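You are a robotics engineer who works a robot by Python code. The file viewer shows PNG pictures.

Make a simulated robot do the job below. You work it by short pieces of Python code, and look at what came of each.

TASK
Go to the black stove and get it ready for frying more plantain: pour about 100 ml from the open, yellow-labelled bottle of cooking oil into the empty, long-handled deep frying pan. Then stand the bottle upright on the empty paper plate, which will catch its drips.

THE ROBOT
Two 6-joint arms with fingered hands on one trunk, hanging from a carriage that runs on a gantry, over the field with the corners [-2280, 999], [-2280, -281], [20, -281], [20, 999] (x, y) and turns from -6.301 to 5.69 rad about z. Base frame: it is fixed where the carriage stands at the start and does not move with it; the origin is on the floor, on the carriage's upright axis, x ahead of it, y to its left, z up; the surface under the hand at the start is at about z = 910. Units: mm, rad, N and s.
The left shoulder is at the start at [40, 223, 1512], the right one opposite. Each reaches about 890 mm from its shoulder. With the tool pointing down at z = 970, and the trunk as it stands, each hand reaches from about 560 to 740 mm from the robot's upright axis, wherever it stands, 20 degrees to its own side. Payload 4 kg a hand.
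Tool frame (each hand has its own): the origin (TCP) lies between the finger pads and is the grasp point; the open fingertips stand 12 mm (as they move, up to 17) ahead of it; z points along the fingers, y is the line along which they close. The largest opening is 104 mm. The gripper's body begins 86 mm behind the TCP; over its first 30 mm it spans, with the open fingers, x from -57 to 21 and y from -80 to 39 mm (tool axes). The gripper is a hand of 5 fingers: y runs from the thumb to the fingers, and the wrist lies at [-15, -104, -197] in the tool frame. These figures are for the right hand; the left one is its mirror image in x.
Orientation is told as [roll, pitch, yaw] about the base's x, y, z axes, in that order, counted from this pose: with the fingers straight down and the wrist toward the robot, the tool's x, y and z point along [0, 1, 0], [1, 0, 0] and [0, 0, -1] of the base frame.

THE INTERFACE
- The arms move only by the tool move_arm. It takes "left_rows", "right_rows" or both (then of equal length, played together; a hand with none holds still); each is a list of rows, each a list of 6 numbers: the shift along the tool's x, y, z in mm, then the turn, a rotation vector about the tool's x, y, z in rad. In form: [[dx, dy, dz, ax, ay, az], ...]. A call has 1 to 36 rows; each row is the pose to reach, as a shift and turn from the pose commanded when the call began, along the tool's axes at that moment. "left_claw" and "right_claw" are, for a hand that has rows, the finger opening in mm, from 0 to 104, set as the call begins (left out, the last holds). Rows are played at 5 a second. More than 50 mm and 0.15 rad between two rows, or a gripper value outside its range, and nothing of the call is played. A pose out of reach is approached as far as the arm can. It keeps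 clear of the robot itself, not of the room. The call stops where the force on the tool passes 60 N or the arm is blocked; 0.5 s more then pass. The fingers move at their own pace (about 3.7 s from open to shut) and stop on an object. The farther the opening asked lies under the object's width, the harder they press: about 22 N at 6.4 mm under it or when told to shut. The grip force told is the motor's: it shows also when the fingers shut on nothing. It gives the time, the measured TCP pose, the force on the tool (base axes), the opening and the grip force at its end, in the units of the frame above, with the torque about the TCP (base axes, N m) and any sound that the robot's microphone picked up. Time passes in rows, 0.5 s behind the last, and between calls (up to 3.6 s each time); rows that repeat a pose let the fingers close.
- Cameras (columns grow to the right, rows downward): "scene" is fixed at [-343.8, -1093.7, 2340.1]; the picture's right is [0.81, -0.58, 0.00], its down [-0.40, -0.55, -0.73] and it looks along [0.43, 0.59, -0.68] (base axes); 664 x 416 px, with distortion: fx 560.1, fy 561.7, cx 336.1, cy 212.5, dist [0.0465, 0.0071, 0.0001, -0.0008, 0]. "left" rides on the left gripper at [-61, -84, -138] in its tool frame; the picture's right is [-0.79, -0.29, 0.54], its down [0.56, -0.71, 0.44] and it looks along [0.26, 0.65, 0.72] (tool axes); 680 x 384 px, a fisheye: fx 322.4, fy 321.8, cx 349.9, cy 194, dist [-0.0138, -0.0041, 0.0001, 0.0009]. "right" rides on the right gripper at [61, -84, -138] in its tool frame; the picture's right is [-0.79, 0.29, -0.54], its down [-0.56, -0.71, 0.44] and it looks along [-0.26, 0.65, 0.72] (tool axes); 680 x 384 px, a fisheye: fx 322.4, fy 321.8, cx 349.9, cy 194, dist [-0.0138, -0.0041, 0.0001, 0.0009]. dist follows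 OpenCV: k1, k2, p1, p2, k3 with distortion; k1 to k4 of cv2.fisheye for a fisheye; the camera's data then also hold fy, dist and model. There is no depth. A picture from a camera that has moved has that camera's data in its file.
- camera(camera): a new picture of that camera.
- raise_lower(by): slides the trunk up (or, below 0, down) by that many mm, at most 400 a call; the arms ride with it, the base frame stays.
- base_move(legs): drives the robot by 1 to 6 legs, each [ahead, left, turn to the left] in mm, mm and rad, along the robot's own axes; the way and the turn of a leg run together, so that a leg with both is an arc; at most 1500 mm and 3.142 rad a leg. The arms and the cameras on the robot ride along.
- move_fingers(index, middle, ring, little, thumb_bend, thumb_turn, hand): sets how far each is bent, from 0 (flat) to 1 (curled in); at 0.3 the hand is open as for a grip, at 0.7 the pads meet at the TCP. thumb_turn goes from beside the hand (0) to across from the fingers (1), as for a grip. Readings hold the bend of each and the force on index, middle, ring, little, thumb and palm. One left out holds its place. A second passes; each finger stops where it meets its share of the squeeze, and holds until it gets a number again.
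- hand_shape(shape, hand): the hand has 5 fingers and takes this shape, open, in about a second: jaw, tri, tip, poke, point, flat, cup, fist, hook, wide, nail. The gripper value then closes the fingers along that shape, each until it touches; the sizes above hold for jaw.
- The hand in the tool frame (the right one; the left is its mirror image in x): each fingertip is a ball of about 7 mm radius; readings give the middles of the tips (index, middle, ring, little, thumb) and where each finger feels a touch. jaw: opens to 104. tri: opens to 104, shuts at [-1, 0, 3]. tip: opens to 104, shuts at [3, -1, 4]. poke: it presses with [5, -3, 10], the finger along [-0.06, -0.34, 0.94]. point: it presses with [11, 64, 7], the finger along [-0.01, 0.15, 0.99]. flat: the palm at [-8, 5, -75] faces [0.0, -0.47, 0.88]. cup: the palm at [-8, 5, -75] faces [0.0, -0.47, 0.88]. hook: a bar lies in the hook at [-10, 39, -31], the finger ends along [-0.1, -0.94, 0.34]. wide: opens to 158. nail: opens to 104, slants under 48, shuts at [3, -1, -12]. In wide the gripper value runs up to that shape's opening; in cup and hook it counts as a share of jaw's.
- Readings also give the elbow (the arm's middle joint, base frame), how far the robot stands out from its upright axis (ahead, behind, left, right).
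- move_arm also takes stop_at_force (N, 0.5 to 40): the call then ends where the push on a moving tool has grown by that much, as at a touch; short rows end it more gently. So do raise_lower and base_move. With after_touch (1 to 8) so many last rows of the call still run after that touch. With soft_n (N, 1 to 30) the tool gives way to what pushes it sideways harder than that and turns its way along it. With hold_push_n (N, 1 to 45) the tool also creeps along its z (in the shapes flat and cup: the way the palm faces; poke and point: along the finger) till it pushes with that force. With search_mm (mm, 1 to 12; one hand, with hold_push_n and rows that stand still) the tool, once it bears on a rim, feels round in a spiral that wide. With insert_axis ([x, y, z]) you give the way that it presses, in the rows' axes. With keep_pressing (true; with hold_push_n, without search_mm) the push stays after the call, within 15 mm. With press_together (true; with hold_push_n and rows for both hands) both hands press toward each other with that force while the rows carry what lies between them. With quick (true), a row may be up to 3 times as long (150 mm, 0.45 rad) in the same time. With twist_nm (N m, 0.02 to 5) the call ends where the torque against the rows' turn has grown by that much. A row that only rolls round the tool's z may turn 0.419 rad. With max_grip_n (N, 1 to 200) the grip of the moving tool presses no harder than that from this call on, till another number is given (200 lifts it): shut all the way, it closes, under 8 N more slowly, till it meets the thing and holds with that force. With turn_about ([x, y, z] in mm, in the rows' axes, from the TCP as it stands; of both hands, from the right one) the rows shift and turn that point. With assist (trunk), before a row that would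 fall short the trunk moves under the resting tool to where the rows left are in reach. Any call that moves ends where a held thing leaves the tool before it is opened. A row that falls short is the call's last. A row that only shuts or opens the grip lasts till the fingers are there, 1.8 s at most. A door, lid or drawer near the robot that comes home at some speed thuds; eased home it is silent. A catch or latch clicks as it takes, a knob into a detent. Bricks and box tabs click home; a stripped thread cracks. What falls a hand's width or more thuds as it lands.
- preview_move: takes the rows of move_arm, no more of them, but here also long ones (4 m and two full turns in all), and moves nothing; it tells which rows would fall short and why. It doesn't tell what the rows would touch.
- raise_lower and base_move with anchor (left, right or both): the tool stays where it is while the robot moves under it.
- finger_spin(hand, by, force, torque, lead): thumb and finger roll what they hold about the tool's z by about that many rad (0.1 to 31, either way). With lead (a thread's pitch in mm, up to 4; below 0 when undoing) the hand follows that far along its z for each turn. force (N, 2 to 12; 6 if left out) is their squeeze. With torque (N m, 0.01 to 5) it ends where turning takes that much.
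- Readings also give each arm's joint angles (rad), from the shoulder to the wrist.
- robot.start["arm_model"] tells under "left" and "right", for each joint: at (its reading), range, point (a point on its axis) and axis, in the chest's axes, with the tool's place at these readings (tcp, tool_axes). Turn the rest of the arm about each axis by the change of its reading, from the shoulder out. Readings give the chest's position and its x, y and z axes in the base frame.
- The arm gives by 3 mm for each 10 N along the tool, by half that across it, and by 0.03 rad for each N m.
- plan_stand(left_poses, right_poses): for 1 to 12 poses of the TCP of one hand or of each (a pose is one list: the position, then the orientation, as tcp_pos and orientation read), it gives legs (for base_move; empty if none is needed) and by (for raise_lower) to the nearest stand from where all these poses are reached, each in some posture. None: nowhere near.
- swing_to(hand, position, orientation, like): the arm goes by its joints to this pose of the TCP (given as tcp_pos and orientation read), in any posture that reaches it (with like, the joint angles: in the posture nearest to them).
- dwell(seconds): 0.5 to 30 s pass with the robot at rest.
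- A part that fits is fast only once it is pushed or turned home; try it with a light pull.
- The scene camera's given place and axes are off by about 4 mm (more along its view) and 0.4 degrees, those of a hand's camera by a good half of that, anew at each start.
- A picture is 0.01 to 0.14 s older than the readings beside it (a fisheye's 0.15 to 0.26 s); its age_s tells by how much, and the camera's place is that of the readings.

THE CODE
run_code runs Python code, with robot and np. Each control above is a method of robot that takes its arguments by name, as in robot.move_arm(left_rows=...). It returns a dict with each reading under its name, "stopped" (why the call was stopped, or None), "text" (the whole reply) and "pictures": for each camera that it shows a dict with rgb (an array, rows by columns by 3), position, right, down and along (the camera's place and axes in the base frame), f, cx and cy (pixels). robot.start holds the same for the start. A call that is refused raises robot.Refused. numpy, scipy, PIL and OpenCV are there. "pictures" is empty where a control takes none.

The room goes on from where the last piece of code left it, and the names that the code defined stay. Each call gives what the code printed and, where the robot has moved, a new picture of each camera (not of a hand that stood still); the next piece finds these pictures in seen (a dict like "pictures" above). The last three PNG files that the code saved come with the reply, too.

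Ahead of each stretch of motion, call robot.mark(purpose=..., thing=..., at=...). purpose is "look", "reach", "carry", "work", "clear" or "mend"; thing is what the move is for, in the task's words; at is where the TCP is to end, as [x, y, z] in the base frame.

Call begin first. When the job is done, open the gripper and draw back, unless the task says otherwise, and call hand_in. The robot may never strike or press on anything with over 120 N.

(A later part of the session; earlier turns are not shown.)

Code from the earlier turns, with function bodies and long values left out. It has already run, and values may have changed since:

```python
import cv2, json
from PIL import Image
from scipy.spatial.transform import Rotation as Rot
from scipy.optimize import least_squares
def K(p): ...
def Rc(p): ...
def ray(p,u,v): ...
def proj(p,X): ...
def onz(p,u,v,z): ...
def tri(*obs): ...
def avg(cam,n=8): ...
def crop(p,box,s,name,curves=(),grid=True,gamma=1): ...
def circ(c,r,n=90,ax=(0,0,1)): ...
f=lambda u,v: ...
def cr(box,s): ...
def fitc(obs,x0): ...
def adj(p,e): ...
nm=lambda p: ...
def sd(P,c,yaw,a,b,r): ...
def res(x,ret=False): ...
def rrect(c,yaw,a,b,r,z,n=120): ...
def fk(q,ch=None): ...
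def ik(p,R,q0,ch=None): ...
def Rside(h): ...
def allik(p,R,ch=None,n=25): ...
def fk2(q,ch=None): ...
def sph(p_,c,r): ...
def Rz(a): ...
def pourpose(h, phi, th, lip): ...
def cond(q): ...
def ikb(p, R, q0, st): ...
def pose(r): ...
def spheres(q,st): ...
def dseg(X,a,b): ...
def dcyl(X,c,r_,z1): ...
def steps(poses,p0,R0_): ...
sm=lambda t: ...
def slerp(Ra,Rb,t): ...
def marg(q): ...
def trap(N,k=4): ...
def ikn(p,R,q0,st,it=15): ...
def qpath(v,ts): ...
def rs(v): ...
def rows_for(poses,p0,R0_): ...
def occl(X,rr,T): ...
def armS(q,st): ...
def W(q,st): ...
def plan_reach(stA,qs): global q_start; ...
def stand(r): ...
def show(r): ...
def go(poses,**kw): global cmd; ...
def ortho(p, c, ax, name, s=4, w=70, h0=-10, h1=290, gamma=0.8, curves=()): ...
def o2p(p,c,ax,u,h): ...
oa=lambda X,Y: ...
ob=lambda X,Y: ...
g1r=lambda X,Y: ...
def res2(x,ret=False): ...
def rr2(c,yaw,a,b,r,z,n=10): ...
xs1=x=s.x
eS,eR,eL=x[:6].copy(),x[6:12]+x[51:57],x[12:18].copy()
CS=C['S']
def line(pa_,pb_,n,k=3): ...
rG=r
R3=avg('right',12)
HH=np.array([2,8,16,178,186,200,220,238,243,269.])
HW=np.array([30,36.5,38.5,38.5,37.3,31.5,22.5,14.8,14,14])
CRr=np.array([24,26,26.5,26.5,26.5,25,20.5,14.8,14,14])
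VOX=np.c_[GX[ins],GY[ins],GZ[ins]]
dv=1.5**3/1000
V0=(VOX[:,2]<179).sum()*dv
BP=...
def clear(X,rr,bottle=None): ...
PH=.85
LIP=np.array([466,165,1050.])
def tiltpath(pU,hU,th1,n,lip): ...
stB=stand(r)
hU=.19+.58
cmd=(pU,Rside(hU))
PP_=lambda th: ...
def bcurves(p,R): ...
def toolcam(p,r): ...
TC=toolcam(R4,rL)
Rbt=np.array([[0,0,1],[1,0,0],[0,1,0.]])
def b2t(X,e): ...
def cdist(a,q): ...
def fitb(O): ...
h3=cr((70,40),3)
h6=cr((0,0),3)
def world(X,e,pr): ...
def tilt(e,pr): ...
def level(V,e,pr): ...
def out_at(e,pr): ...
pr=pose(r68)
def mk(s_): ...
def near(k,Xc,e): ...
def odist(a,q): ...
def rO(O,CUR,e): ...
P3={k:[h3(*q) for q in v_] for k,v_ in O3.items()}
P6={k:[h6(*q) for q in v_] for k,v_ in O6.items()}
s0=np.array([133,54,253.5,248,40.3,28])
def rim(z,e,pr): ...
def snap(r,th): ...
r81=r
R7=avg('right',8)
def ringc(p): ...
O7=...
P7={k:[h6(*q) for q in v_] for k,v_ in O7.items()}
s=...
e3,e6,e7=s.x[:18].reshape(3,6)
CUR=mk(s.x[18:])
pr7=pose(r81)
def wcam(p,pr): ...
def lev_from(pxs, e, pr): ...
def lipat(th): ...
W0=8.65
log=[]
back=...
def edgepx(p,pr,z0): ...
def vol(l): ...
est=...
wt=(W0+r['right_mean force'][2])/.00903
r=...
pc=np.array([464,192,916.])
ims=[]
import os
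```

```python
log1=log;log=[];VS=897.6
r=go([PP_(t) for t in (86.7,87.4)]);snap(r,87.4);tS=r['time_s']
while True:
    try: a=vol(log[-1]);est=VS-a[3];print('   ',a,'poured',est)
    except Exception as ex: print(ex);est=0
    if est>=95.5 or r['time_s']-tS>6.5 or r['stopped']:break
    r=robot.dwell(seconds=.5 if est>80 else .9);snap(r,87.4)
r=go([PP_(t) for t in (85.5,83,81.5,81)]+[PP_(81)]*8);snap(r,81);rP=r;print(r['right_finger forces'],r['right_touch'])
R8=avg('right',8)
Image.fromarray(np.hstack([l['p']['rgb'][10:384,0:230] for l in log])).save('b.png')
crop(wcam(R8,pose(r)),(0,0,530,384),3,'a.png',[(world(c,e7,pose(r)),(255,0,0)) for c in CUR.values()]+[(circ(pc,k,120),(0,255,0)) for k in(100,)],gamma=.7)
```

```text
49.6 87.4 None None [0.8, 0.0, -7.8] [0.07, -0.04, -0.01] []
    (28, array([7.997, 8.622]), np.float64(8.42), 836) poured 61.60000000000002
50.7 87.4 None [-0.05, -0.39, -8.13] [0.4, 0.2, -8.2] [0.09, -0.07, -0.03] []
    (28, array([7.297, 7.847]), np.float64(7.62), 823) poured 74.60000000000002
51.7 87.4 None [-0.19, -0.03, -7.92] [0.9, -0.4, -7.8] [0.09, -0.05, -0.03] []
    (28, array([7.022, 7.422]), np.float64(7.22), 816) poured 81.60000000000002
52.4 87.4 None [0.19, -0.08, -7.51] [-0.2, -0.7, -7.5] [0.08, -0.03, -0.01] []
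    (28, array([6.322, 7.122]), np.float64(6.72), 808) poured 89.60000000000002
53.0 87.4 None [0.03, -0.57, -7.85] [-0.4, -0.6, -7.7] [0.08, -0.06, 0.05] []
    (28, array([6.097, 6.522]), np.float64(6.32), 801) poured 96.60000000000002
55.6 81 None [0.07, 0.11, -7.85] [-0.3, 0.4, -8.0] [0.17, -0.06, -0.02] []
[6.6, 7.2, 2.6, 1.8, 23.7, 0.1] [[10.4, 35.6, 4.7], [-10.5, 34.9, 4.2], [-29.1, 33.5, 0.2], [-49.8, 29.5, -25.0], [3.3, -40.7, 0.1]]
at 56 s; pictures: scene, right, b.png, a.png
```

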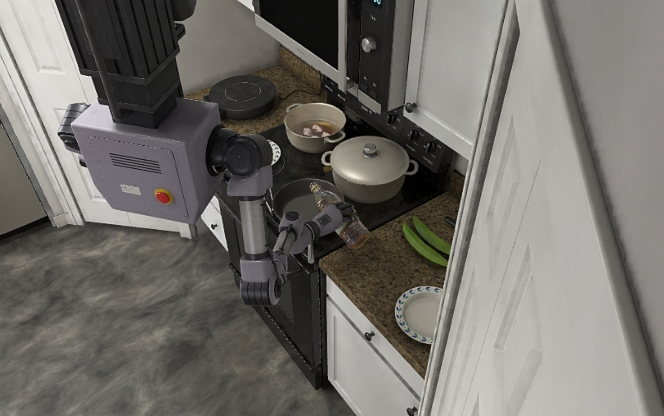

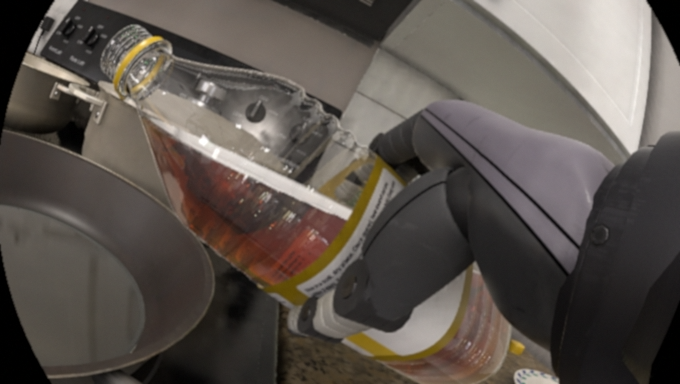

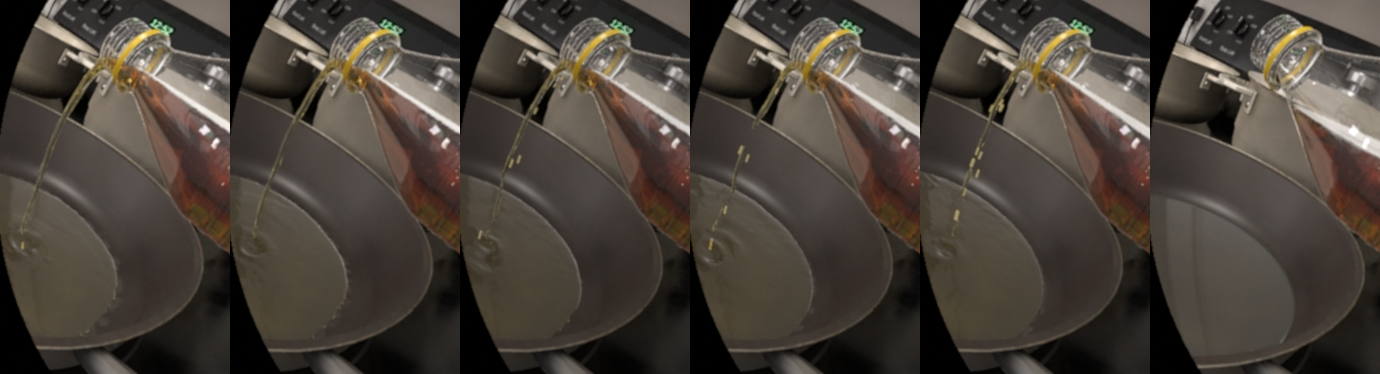

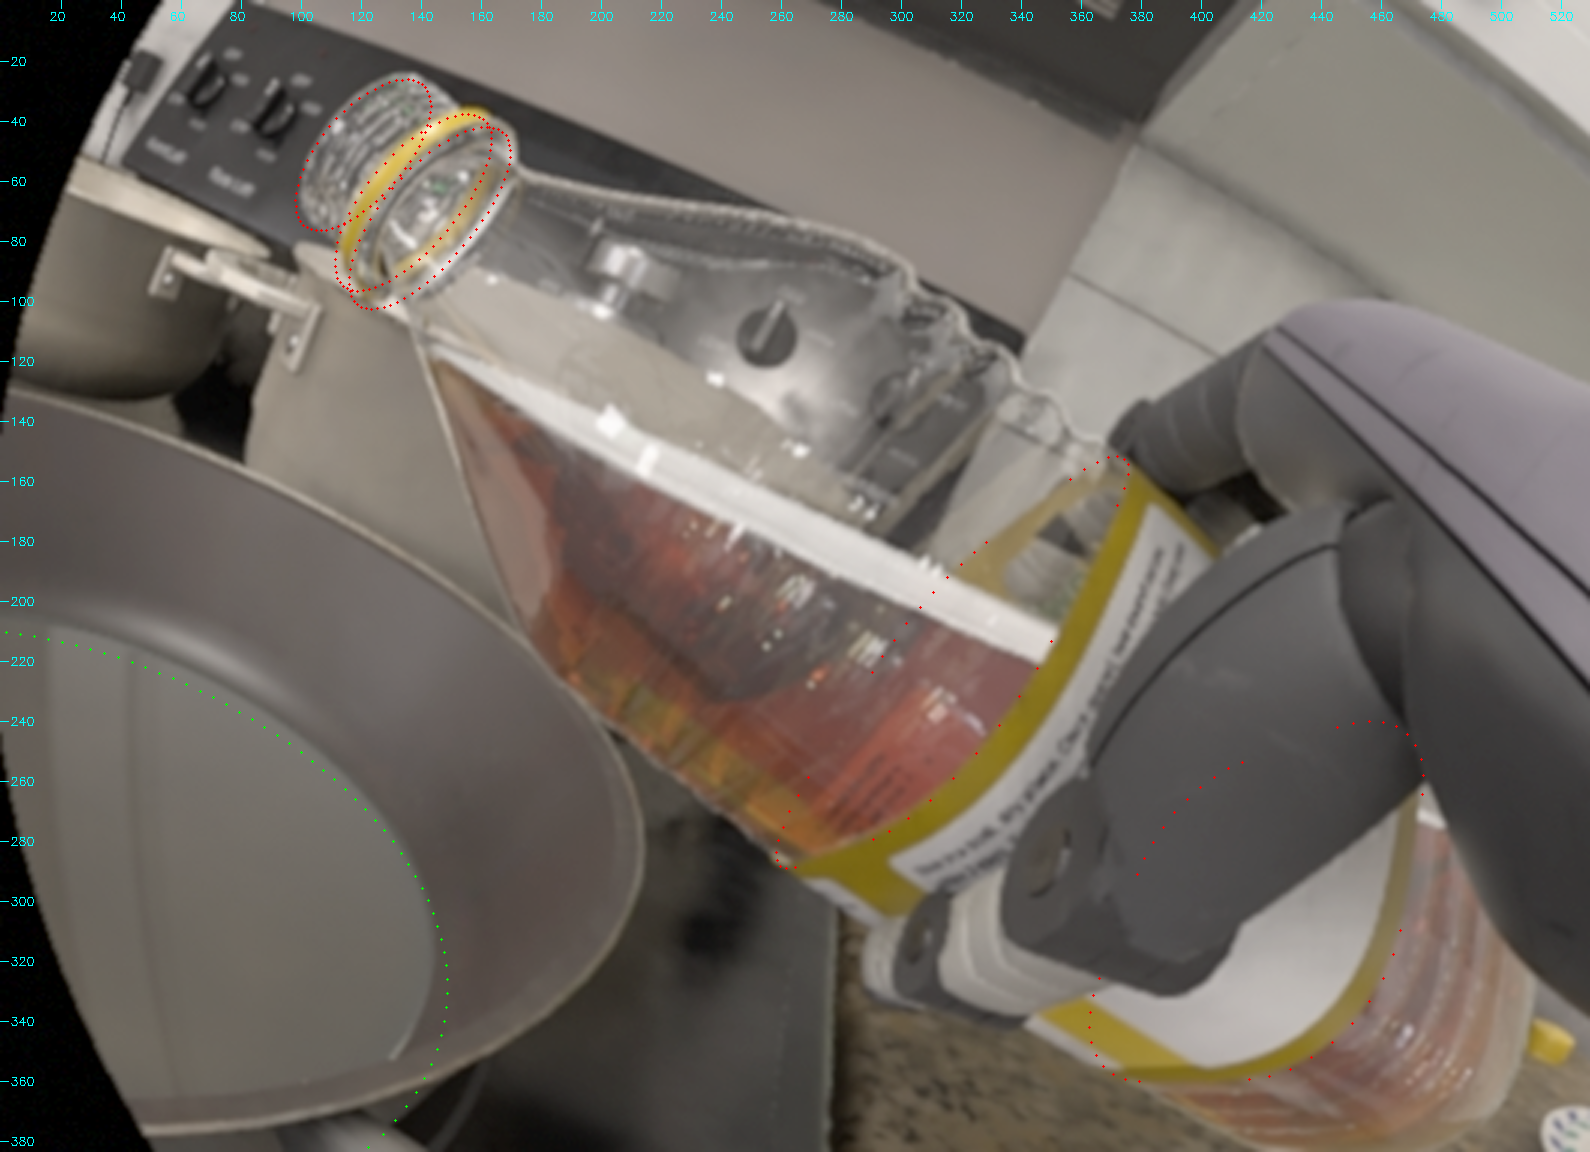

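```python
O8=dict(lt=[(1131,470),(1102,535),(1070,605),(1021,695),(965,768),(900,825),(840,855),(790,866)],lb=O7['lb'],ring=[(341,255),(357,200),(396,144),(435,117),(474,108)],mouth=[(301,188),(319,136),(363,92),(408,73)],fl=[(519,153),(381,298),(353,283),(507,126)])
P8={k:[h6(*q) for q in v_] for k,v_ in O8.items()}
e8=least_squares(lambda y:np.array(rO(P8,CUR,y)),e7,x_scale='jac',loss='soft_l1').x;print(e8[:3],np.degrees(e8[3:]))
print(lev_from([h6(*q) for q in[(530,421),(700,512),(900,608),(1030,661)]],e8,pose(rP)),'before 898')
def upright(h,e):
    R=Rside(h);a=R@Rot.from_rotvec(e[3:]).as_matrix()[:,0];k=np.cross(a,[0,0,1]);return Rot.from_rotvec(k/np.linalg.norm(k)*np.arcsin(np.linalg.norm(k))).as_matrix()@R
def baseat(X,h,e): R=upright(h,e);return np.array(X)-R@b2t([0,0,0],e)[0],R
print('base at grasp',world([0,0,0],e3,pose(rG)))
PL=np.array([514.6,-411,914.])
from scipy.interpolate import CubicSpline
pE,RE=baseat(PL+[0,0,38],.3,e8)
keys=[PP_(81),(np.array([487,24,1066.]),pourpose(hU,PH,np.radians(50),LIP)[1]),(np.array([497,10,1108.]),pourpose(hU-.04,PH,np.radians(18),LIP)[1]),(np.array([506,-100,1120.]),upright(.6,e8)),(np.array([513,-290,1100.]),upright(.4,e8)),(pE,RE)]
kt=[0,.21,.43,.62,.82,1]
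sp=CubicSpline(kt,[np.r_[p,Rot.from_matrix(R@RE.T).as_rotvec()] for p,R in keys],bc_type='natural')
pth=[(a[:3],Rot.from_rotvec(a[3:]).as_matrix()@RE) for a in sp(trap(29,4))]
q=np.array(rP['right_joint angles'])
for P in pth:
    q,e=ikn(*P,q,stB);print(P[0].round(),round(tilt(e8,P)),q.round(2),round(cond(q),2),list(clear(*spheres(q,stB)).values()),list(clear(world(BP,e8,P),0).values()))
print(steps(pth,*cmd));print(robot.preview_move(right_rows=rows_for(pth+[(pE-[0,0,45],RE),(pE-[0,0,40]-100*RE[:,2],RE)],*cmd))['text'])
```

```text
[ 2.507  1.025 -3.92 ] [-0.654  4.293  3.817]
(array([1051.8, 1052.3, 1052.2, 1052.8]), 790, np.float64(1063.7)) before 898
base at grasp [[ 501.183 -235.599  913.927]]
[ 481.   11. 1034.] 74 [-0.54  0.18  0.    2.01  1.72  0.69 -1.32] 0.32 [34, 36, 123, 67, 339, 257] [60, 26, 96, 56, 452, 276]
[ 481.   12. 1037.] 71 [-0.54  0.19  0.    2.02  1.73  0.69 -1.28] 0.32 [36, 34, 123, 70, 336, 255] [65, 30, 95, 55, 453, 271]
[ 482.   14. 1041.] 67 [-0.54  0.2   0.    2.03  1.74  0.69 -1.21] 0.32 [38, 31, 124, 75, 333, 251] [70, 35, 95, 53, 455, 257]
[ 483.   17. 1047.] 61 [-0.54  0.21  0.    2.03  1.75  0.69 -1.12] 0.32 [41, 30, 124, 83, 329, 246] [76, 40, 95, 52, 459, 239]
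[ 484.   19. 1053.] 56 [-0.54  0.22  0.    2.04  1.76  0.69 -1.02] 0.32 [43, 32, 125, 91, 325, 242] [80, 44, 96, 52, 464, 221]
[ 486.   22. 1059.] 50 [-0.55  0.23  0.    2.05  1.77  0.69 -0.92] 0.32 [46, 37, 127, 99, 322, 238] [82, 46, 100, 53, 470, 203]
[ 487.   24. 1066.] 44 [-0.55  0.24  0.    2.06  1.78  0.69 -0.82] 0.32 [48, 45, 128, 109, 319, 234] [83, 46, 103, 55, 477, 186]
[ 489.   26. 1074.] 38 [-0.55  0.25  0.    2.06  1.78  0.7  -0.72] 0.32 [49, 55, 130, 120, 316, 230] [83, 45, 107, 58, 484, 169]
[ 490.   27. 1082.] 32 [-0.55  0.26  0.    2.07  1.79  0.7  -0.62] 0.32 [51, 67, 132, 132, 313, 227] [83, 43, 109, 62, 491, 153]
[ 492.   26. 1090.] 26 [-0.55  0.27  0.    2.08  1.79  0.71 -0.51] 0.33 [53, 79, 136, 144, 310, 224] [81, 39, 111, 67, 496, 138]
[ 494.   23. 1097.] 20 [-0.55  0.28  0.    2.09  1.8   0.72 -0.41] 0.33 [54, 90, 140, 148, 305, 222] [82, 38, 114, 73, 500, 126]
[ 496.   17. 1104.] 15 [-0.56  0.3   0.    2.1   1.8   0.74 -0.31] 0.34 [55, 101, 145, 150, 298, 220] [84, 40, 117, 80, 500, 116]
[ 498.    6. 1110.] 11 [-0.58  0.33  0.    2.1   1.81  0.77 -0.22] 0.35 [55, 110, 153, 151, 288, 219] [88, 46, 122, 86, 496, 107]
[ 500.   -9. 1114.] 7 [-0.6   0.37  0.    2.11  1.82  0.81 -0.13] 0.36 [55, 119, 163, 152, 275, 218] [94, 57, 129, 91, 487, 101]
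[ 501.  -28. 1117.] 4 [-0.62  0.42  0.    2.12  1.84  0.87 -0.04] 0.38 [56, 129, 171, 153, 258, 218] [103, 71, 139, 96, 471, 97]
[ 503.  -52. 1119.] 2 [-0.66  0.49  0.    2.12  1.86  0.93  0.05] 0.39 [58, 141, 182, 152, 239, 218] [115, 90, 153, 99, 451, 94]
[ 505.  -80. 1120.] 1 [-0.7   0.56  0.    2.11  1.88  1.    0.14] 0.4 [64, 156, 196, 150, 217, 219] [128, 113, 171, 100, 425, 92]
[ 507. -113. 1120.] 0 [-0.75  0.64  0.    2.1   1.9   1.08  0.24] 0.39 [73, 175, 213, 148, 195, 221] [145, 142, 193, 100, 394, 92]
[ 508. -149. 1118.] 1 [-0.81  0.72  0.    2.07  1.93  1.16  0.34] 0.39 [87, 199, 235, 146, 173, 223] [163, 176, 220, 98, 357, 93]
[ 510. -187. 1115.] 1 [-0.86  0.8   0.    2.03  1.96  1.23  0.43] 0.38 [105, 227, 260, 143, 154, 226] [183, 212, 251, 95, 320, 95]
[ 511. -225. 1111.] 1 [-0.91  0.86  0.    1.98  1.99  1.28  0.53] 0.37 [126, 256, 286, 139, 140, 230] [205, 249, 283, 91, 282, 99]
[ 512. -262. 1105.] 0 [-0.94  0.9   0.    1.92  2.02  1.31  0.62] 0.36 [147, 286, 313, 134, 131, 236] [230, 285, 315, 86, 246, 103]
[ 513. -296. 1099.] 0 [-0.96  0.92  0.    1.85  2.03  1.32  0.69] 0.36 [157, 313, 339, 128, 127, 242] [255, 318, 345, 79, 212, 109]
[ 514. -325. 1091.] 0 [-0.96  0.92  0.    1.77  2.04  1.31  0.76] 0.37 [168, 327, 363, 121, 127, 249] [278, 348, 371, 71, 183, 116]
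[ 515. -352. 1083.] 0 [-0.95  0.91  0.    1.69  2.03  1.28  0.82] 0.37 [178, 338, 384, 112, 118, 258] [299, 374, 395, 63, 157, 124]
[ 516. -376. 1073.] 0 [-0.93  0.89  0.    1.61  2.01  1.24  0.87] 0.37 [189, 350, 404, 103, 95, 267] [319, 397, 417, 54, 133, 133]
[ 517. -393. 1066.] 0 [-0.91  0.87  0.    1.54  1.99  1.21  0.91] 0.36 [197, 358, 419, 96, 78, 274] [334, 414, 432, 47, 116, 140]
[ 518. -404. 1062.] 0 [-0.89  0.86  0.    1.49  1.97  1.19  0.94] 0.36 [203, 364, 428, 91, 67, 279] [343, 425, 442, 42, 106, 144]
[ 518. -409. 1059.] 0 [-0.88  0.85  0.    1.47  1.96  1.18  0.95] 0.35 [206, 367, 433, 88, 62, 281] [348, 431, 447, 40, 100, 146]
(np.float64(38.52123988652263), 0.10599440295996519)
every row is in reach
right fingertips at the last pose, as now bent (base frame): [[439.0, -475.0, 1036.0], [436.0, -476.0, 1017.0], [432.0, -479.0, 999.0], [420.0, -486.0, 977.0], [411.0, -395.0, 1026.0]]
at 56 s; pictures: scene
```

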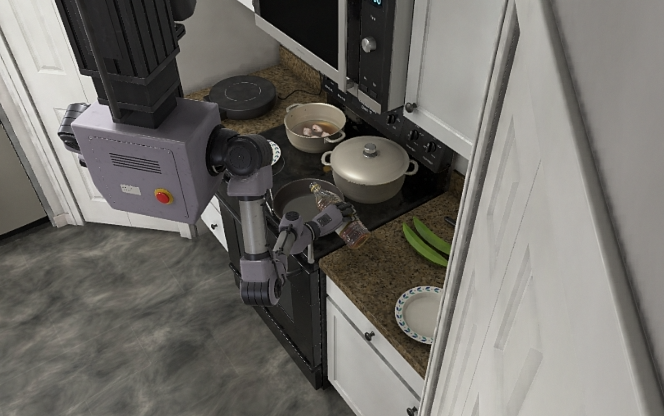

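```python
robot.mark(purpose='carry',thing='bottle of cooking oil onto the empty paper plate',at=[float(a) for a in pE-[0,0,38]])
r=go(pth+[pth[-1]]*4);show(r);rE=r
R9=avg('right',12);S9=avg('scene',8);pr9=pose(r);print(cmd[0],np.degrees(Rot.from_matrix(pr9[1]@cmd[1].T).as_rotvec()))
crop(wcam(R9,pr9),(0,0,600,384),3,'a.png',[(world(c,e8,pr9),(255,0,0)) for c in CUR.values()]+[(circ(xs1[22:25],xs1[25]),(0,255,0))],gamma=.7)
crop(adj(S9,eS),(260,165,470,360),6,'b.png',gamma=.7)
```

```text
stopped None t 62.8
  left_mean force [-0.04, 0.3, -0.14]
  right_tcp_pos [517.1, -409.3, 1058.7]
  right_orientation [1.491, -0.065, -1.267]
  right_wrist_force [-0.4, 0.8, -7.2]
  right_mean force [-0.33, -0.15, -8.02]
  right_torque [-0.04, -0.06, 0.01]
  right_gripper_width 74.3
  right_gripper_force 21.6
  right_shape jaw
  right_bend [0.43, 0.45, 0.45, 0.43, 0.41, 0.98]
  right_finger forces [6.5, 8.2, 3.3, 4.0, 22.2, 0.0]
  right_fingertips [[9.0, 40.5, 4.6], [-10.4, 40.1, 3.8], [-28.2, 38.6, -0.9], [-52.1, 41.8, -11.9], [1.7, -44.7, 2.6]]
  right_touch [[8.6, 36.6, 3.8], [-9.8, 34.6, 4.0], [-29.0, 34.6, 0.2], [-51.0, 31.7, -24.9], [0.9, -40.4, -0.5]]
  right_joint angles [-0.885, 0.848, 0.0, 1.471, 1.962, 1.178, 0.953]
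  right_elbow [160.3, -386.4, 1343.2]
  chest position [-51.1, 62.7, 1511.5]
[ 517.901 -409.092 1059.143] [-0.013  0.258  0.058]
at 63 s; pictures: scene, right, a.png, b.png
```

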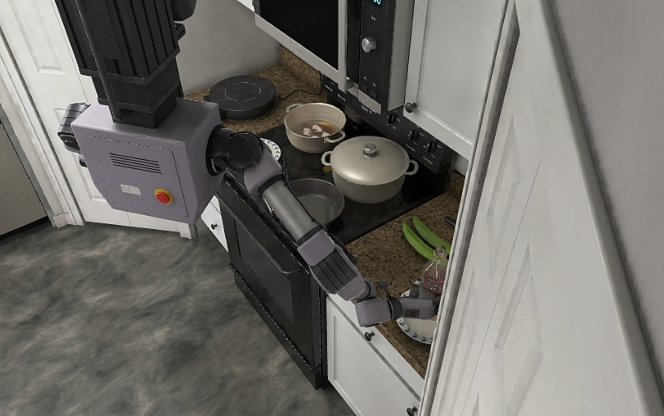

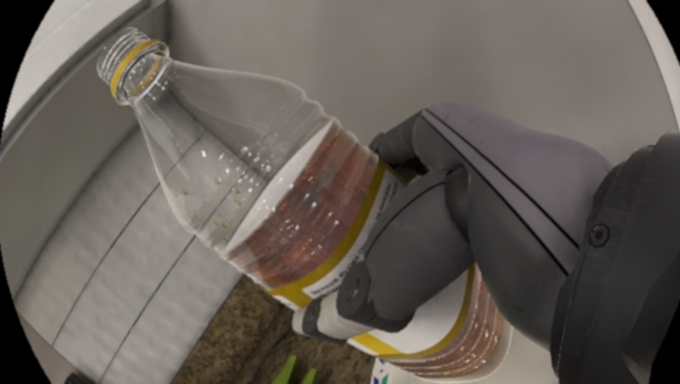

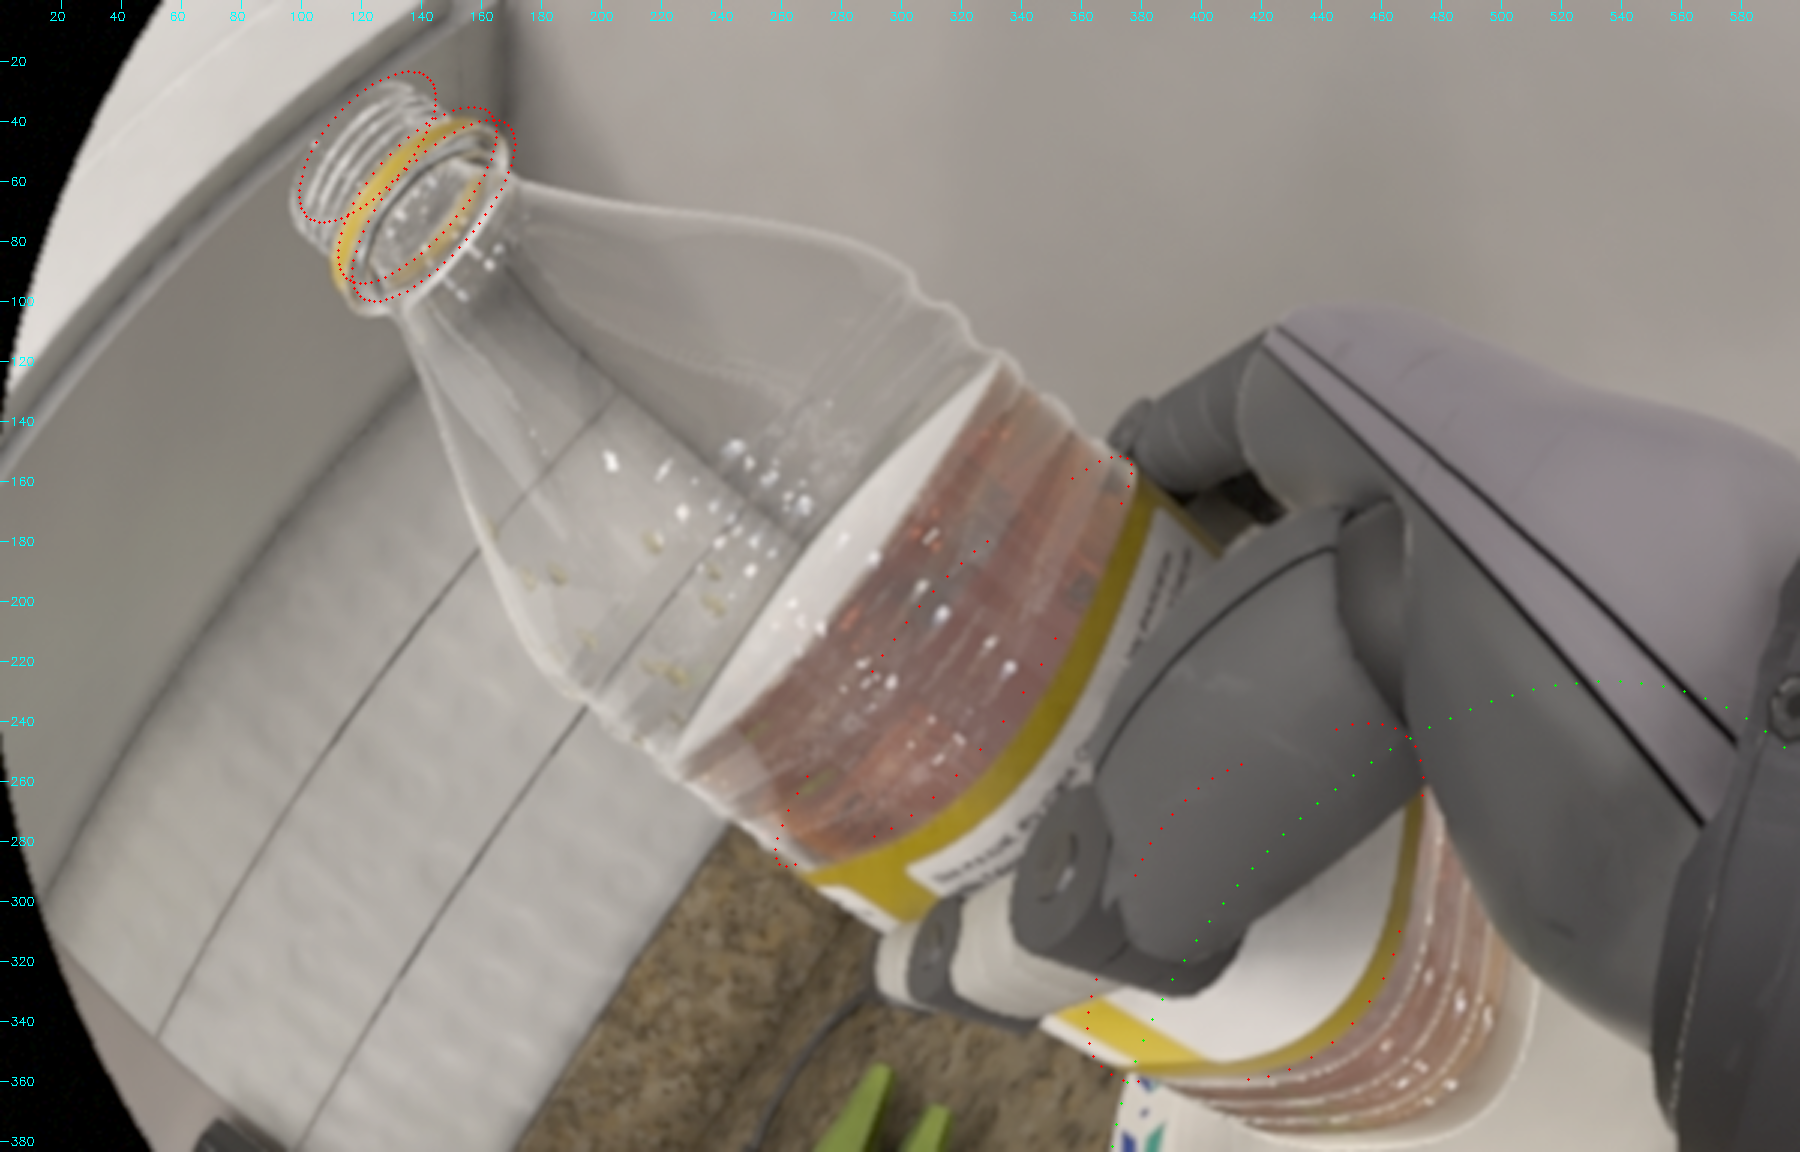

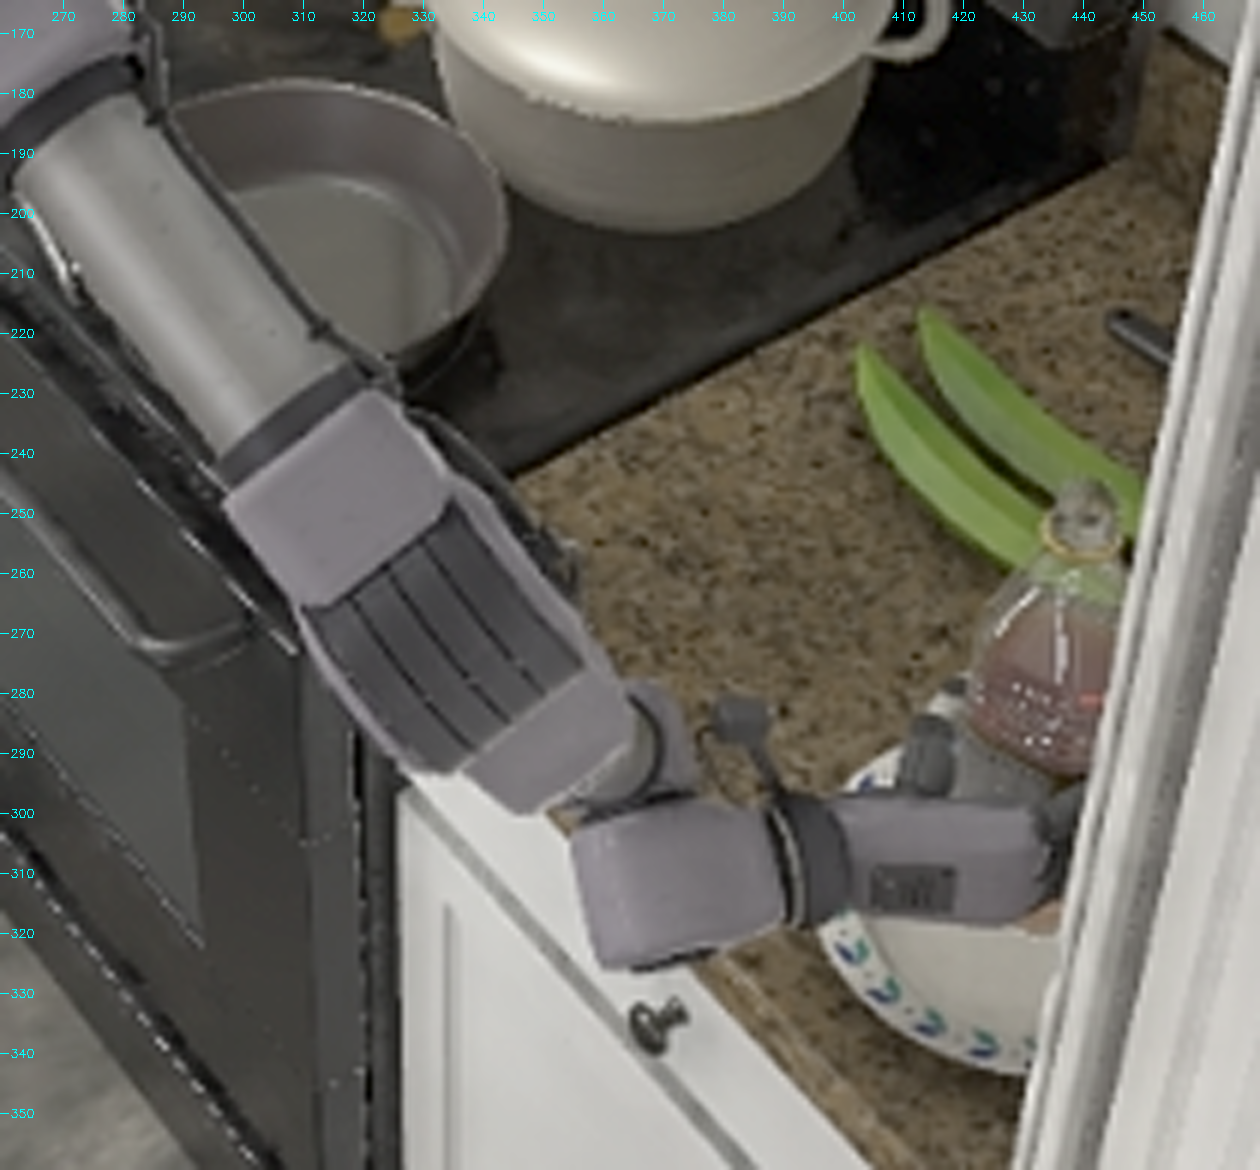

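```python
O9=dict(lt=[(1137,485),(1115,550),(1085,622),(1040,702),(985,772),(920,826),(860,857),(803,873)],lb=[(1423,800),(1411,900),(1382,990),(1337,1042),(1270,1069),(1200,1077),(1135,1070)],ring=[(332,268),(347,212),(386,157),(425,128),(463,117)],mouth=[(291,200),(308,147),(351,103),(397,82)],fl=[(510,163),(372,316),(343,298),(497,135)])
P9={k:[h6(*q) for q in v_] for k,v_ in O9.items()}
e9=least_squares(lambda y:np.array(rO(P9,CUR,y)),e8,x_scale='jac',loss='soft_l1').x;print(e9[:3],np.degrees(e9[3:]),'tilt',tilt(e9,pr9),world([[0,0,0],[0,0,251]],e9,pr9))
print(lev_from([h6(*q) for q in[(730,713),(800,654),(880,560),(950,455)]],e9,pr9),'before 922')
print('ring in scene',proj(CS,world([0,0,251],e9,pr9)),cr((260,165),6)(1083,530))
ims=[]
for p,e,pr_ in((R3,e3,pose(rG)),(R9,e9,pr9)):
    a=world([[0,0,0],[0,0,1]],e,pr_);ims.append(ortho(wcam(p,pr_),a[0],a[1]-a[0],None,s=5,h0=100,h1=290))
Image.fromarray(np.hstack(ims)).save('a.png')
```

```text
[ 0.924  1.801 -4.023] [-0.395  4.552  2.045] tilt 1.6975007870823813 [[ 514.811 -415.232  950.104]
 [ 512.635 -408.122 1200.994]]
(array([1108.1, 1106.8, 1106.6, 1107.3]), 816, np.float64(1218.6)) before 922
ring in scene [[441.057 252.284]] (440.0, 252.83333333333331)
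at 63 s; pictures: a.png
```

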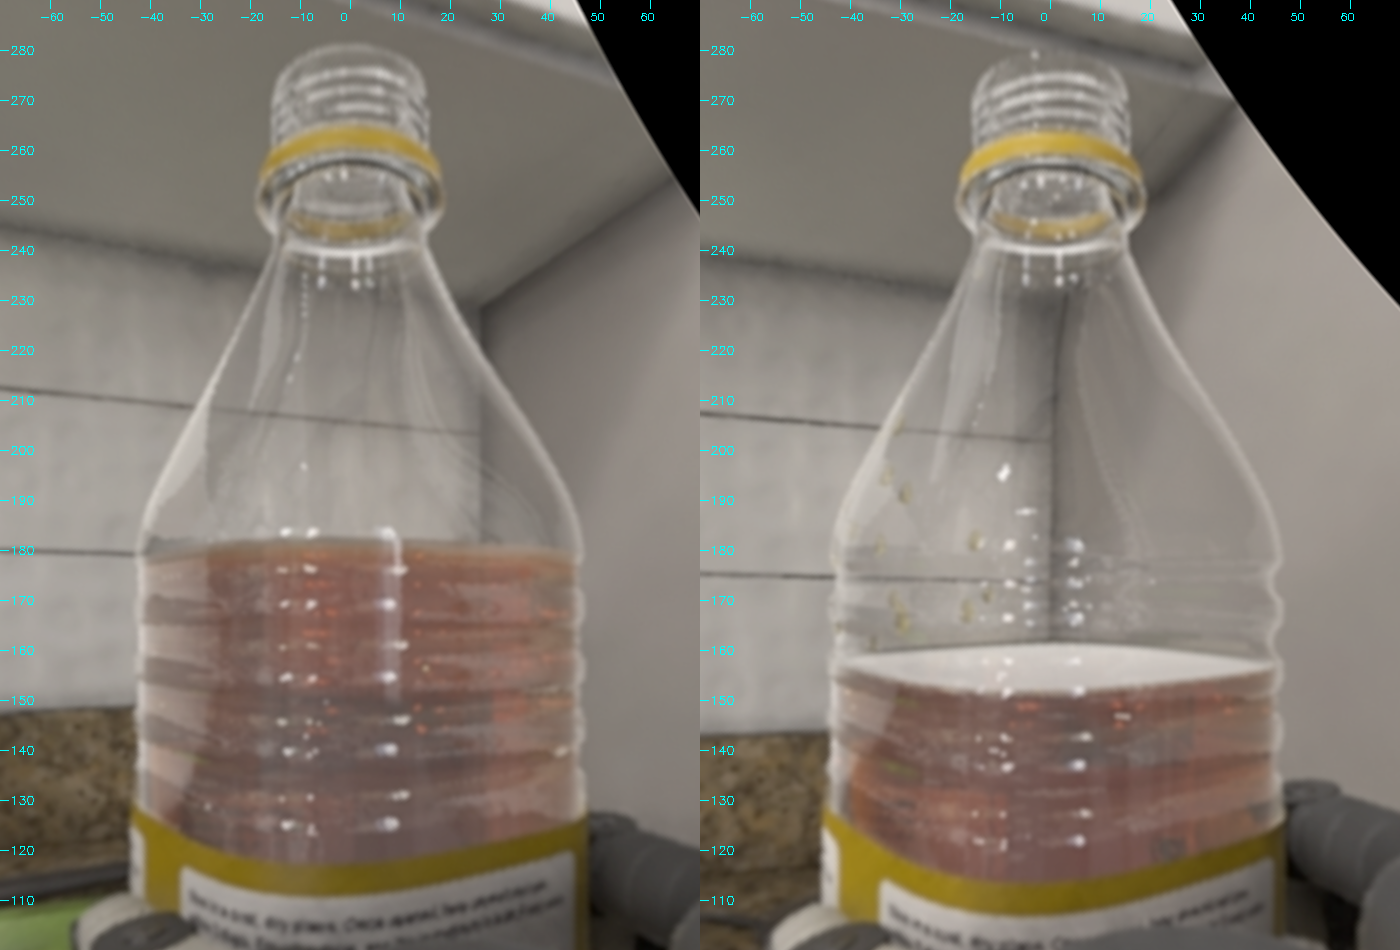

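```python
pS,RS=baseat([514.6,-411,914],.3,e9);off=cmd[0]-pr9[0];pS=pS+off
pth=[]
for dz,t in zip((32,27,22,17,12,8,5,3,1.5,0,-1.5,-3,-4.5,-6),(.2,.45,.7,.9,1,1,1,1,1,1,1,1,1,1)):
    p=cmd[0]+(pS-cmd[0])*t;p[2]=pS[2]+dz;pth.append((p,slerp(cmd[1],RS,t)))
robot.mark(purpose='carry',thing='bottle of cooking oil onto the empty paper plate',at=[float(a) for a in pS])
r=go(pth,stop_at_force=5);show(r);rS=r;print(world([0,0,0],e9,pose(r)),tilt(e9,pose(r)))
```

```text
stopped stopped in row 12 (right hand): the force on the tool changed by as much as was asked; the commanded pose now lies on the row's line, as far along as the tool got t 65.8
  right_tcp_pos [516.9, -407.6, 1023.8]
  right_orientation [1.485, -0.037, -1.266]
  right_wrist_force [0.0, -0.7, -5.6]
  right_torque [-0.08, -0.05, -0.01]
  right_gripper_width 72.3
  right_gripper_force 21.6
  right_shape jaw
  right_bend [0.43, 0.45, 0.45, 0.43, 0.43, 0.97]
  right_finger forces [7.0, 8.6, 3.2, 4.2, 22.8, 0.0]
  right_fingertips [[8.9, 41.0, 5.5], [-10.4, 40.1, 3.8], [-29.2, 40.3, 1.6], [-52.1, 41.8, -11.9], [1.5, -44.2, 2.1]]
  right_touch [[9.2, 36.8, 4.6], [-10.1, 35.4, 3.7], [-28.7, 34.7, 0.1], [-50.8, 31.0, -25.5], [2.0, -38.9, 1.8]]
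  right_joint angles [-0.759, 0.744, 0.0, 1.33, 1.84, 1.073, 0.998]
  right_elbow [153.7, -366.3, 1304.3]
  chest position [-51.1, 62.6, 1511.4]
[[ 513.082 -410.827  915.133]] 0.3670514877976359
at 66 s; pictures: scene, right
```

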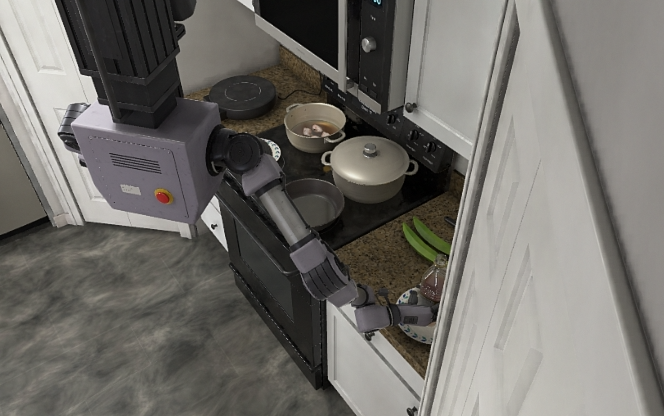

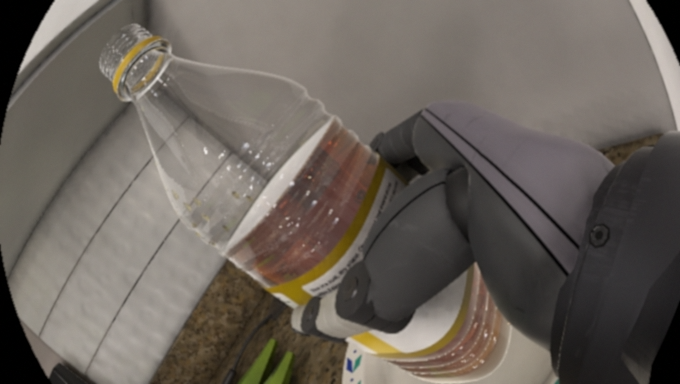

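```python
p1=cmd[0]-[0,0,1.2];R1_=cmd[1];d=np.array([np.cos(.3),np.sin(.3),0]);pF=p1-150*d+[0,0,35]
ret=[(p1-150*d*t+np.array([0,0,35])*max(0,(t-.35)/.65)**2,R1_) for t in trap(10,4)]
q=np.array(rS['right_joint angles'])
for P in ret[1::2]:
    q,e=ikn(*P,q,stB);print(q.round(2),clear(*spheres(q,stB)))
pv=robot.preview_move(right_rows=rows_for(ret,*cmd))['text'];print(pv)
if 'every row' not in pv:
    pF=p1-125*d;ret=[(p1-125*d*t,R1_) for t in trap(9,4)];pv=robot.preview_move(right_rows=rows_for(ret,*cmd))['text'];print(pv)
assert 'every row' in pv
robot.mark(purpose='clear',thing='bottle of cooking oil on the paper plate',at=[float(a) for a in pF])
r=go([(p1,R1_)]*5,right_claw=104);show(r)
if r['right_gripper_width']>100 and max(r['right_finger forces'])<1:
    r=go(ret);show(r)
rF=r;RF=avg('right',8);SF=avg('scene',12)
crop(wcam(RF,pose(r)),(60,0,620,384),3,'a.png',[(circ([514,-411,915+269],16,30),(0,255,0))],gamma=.8)
crop(adj(SF,eS),(260,165,470,360),6,'b.png',gamma=.7)
```

```text
[-0.79  0.73  0.    1.34  1.83  1.09  1.02] {'handle': 199, 'pan': 366, 'pot': 443, 'counter': 51, 'wall': 60, 'micro': 319}
[-0.86  0.7   0.    1.37  1.79  1.14  1.06] {'handle': 210, 'pan': 386, 'pot': 469, 'counter': 51, 'wall': 48, 'micro': 329}
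[-0.96  0.68  0.    1.41  1.75  1.19  1.11] {'handle': 230, 'pan': 413, 'pot': 500, 'counter': 58, 'wall': 36, 'micro': 334}
[-1.07  0.67  0.    1.48  1.75  1.26  1.14] {'handle': 254, 'pan': 440, 'pot': 528, 'counter': 76, 'wall': 25, 'micro': 332}
[-1.13  0.68  0.    1.52  1.75  1.29  1.15] {'handle': 266, 'pan': 453, 'pot': 540, 'counter': 87, 'wall': 20, 'micro': 329}
every row is in reach
right fingertips at the last pose, as now bent (base frame): [[391.0, -490.0, 1065.0], [389.0, -490.0, 1046.0], [385.0, -492.0, 1027.0], [372.0, -499.0, 1005.0], [364.0, -410.0, 1055.0]]
stopped None t 67.9
  left_mean force [0.08, -0.21, 0.01]
  right_tcp_pos [516.1, -407.6, 1020.8]
  right_orientation [1.491, -0.032, -1.265]
  right_wrist_force [0.4, 1.7, 0.3]
  right_mean force [-0.81, 0.29, 0.83]
  right_torque [-0.02, 0.0, 0.0]
  right_gripper_width 100.8
  right_gripper_force 0.0
  right_shape jaw
  right_bend [0.31, 0.3, 0.3, 0.3, 0.32, 0.98]
  right_finger forces [0.0, 0.0, 0.0, 0.1, 0.9, 0.0]
  right_fingertips [[11.5, 56.2, 3.5], [-10.0, 59.3, 3.6], [-31.4, 58.3, -0.2], [-55.1, 55.1, -17.1], [0.3, -59.8, 1.7]]
  right_touch [None, None, None, None, [1.6, -39.9, -27.1]]
  right_joint angles [-0.75, 0.733, 0.0, 1.318, 1.826, 1.072, 1.012]
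  right_elbow [145.3, -361.4, 1304.4]
  chest position [-50.9, 62.6, 1511.5]
stopped None t 70.2
  right_tcp_pos [375.0, -453.2, 1054.5]
  right_orientation [1.494, -0.029, -1.268]
  right_wrist_force [0.5, -0.6, -0.1]
  right_torque [-0.01, 0.0, 0.02]
  right_gripper_width 98.3
  right_gripper_force 0.1
  right_shape jaw
  right_bend [0.31, 0.3, 0.3, 0.3, 0.33, 0.98]
  right_finger forces [0.0, 0.0, 0.1, 0.0, 0.0, 0.0]
  right_fingertips [[11.5, 56.2, 3.5], [-10.0, 59.3, 3.6], [-31.4, 58.3, -0.2], [-55.1, 55.1, -17.1], [0.9, -59.2, 0.1]]
  right_joint angles [-1.114, 0.668, 0.0, 1.506, 1.742, 1.286, 1.162]
  right_elbow [76.7, -397.4, 1363.8]
  chest position [-50.8, 62.4, 1511.5]
at 70 s; pictures: scene, right, a.png, b.png
```

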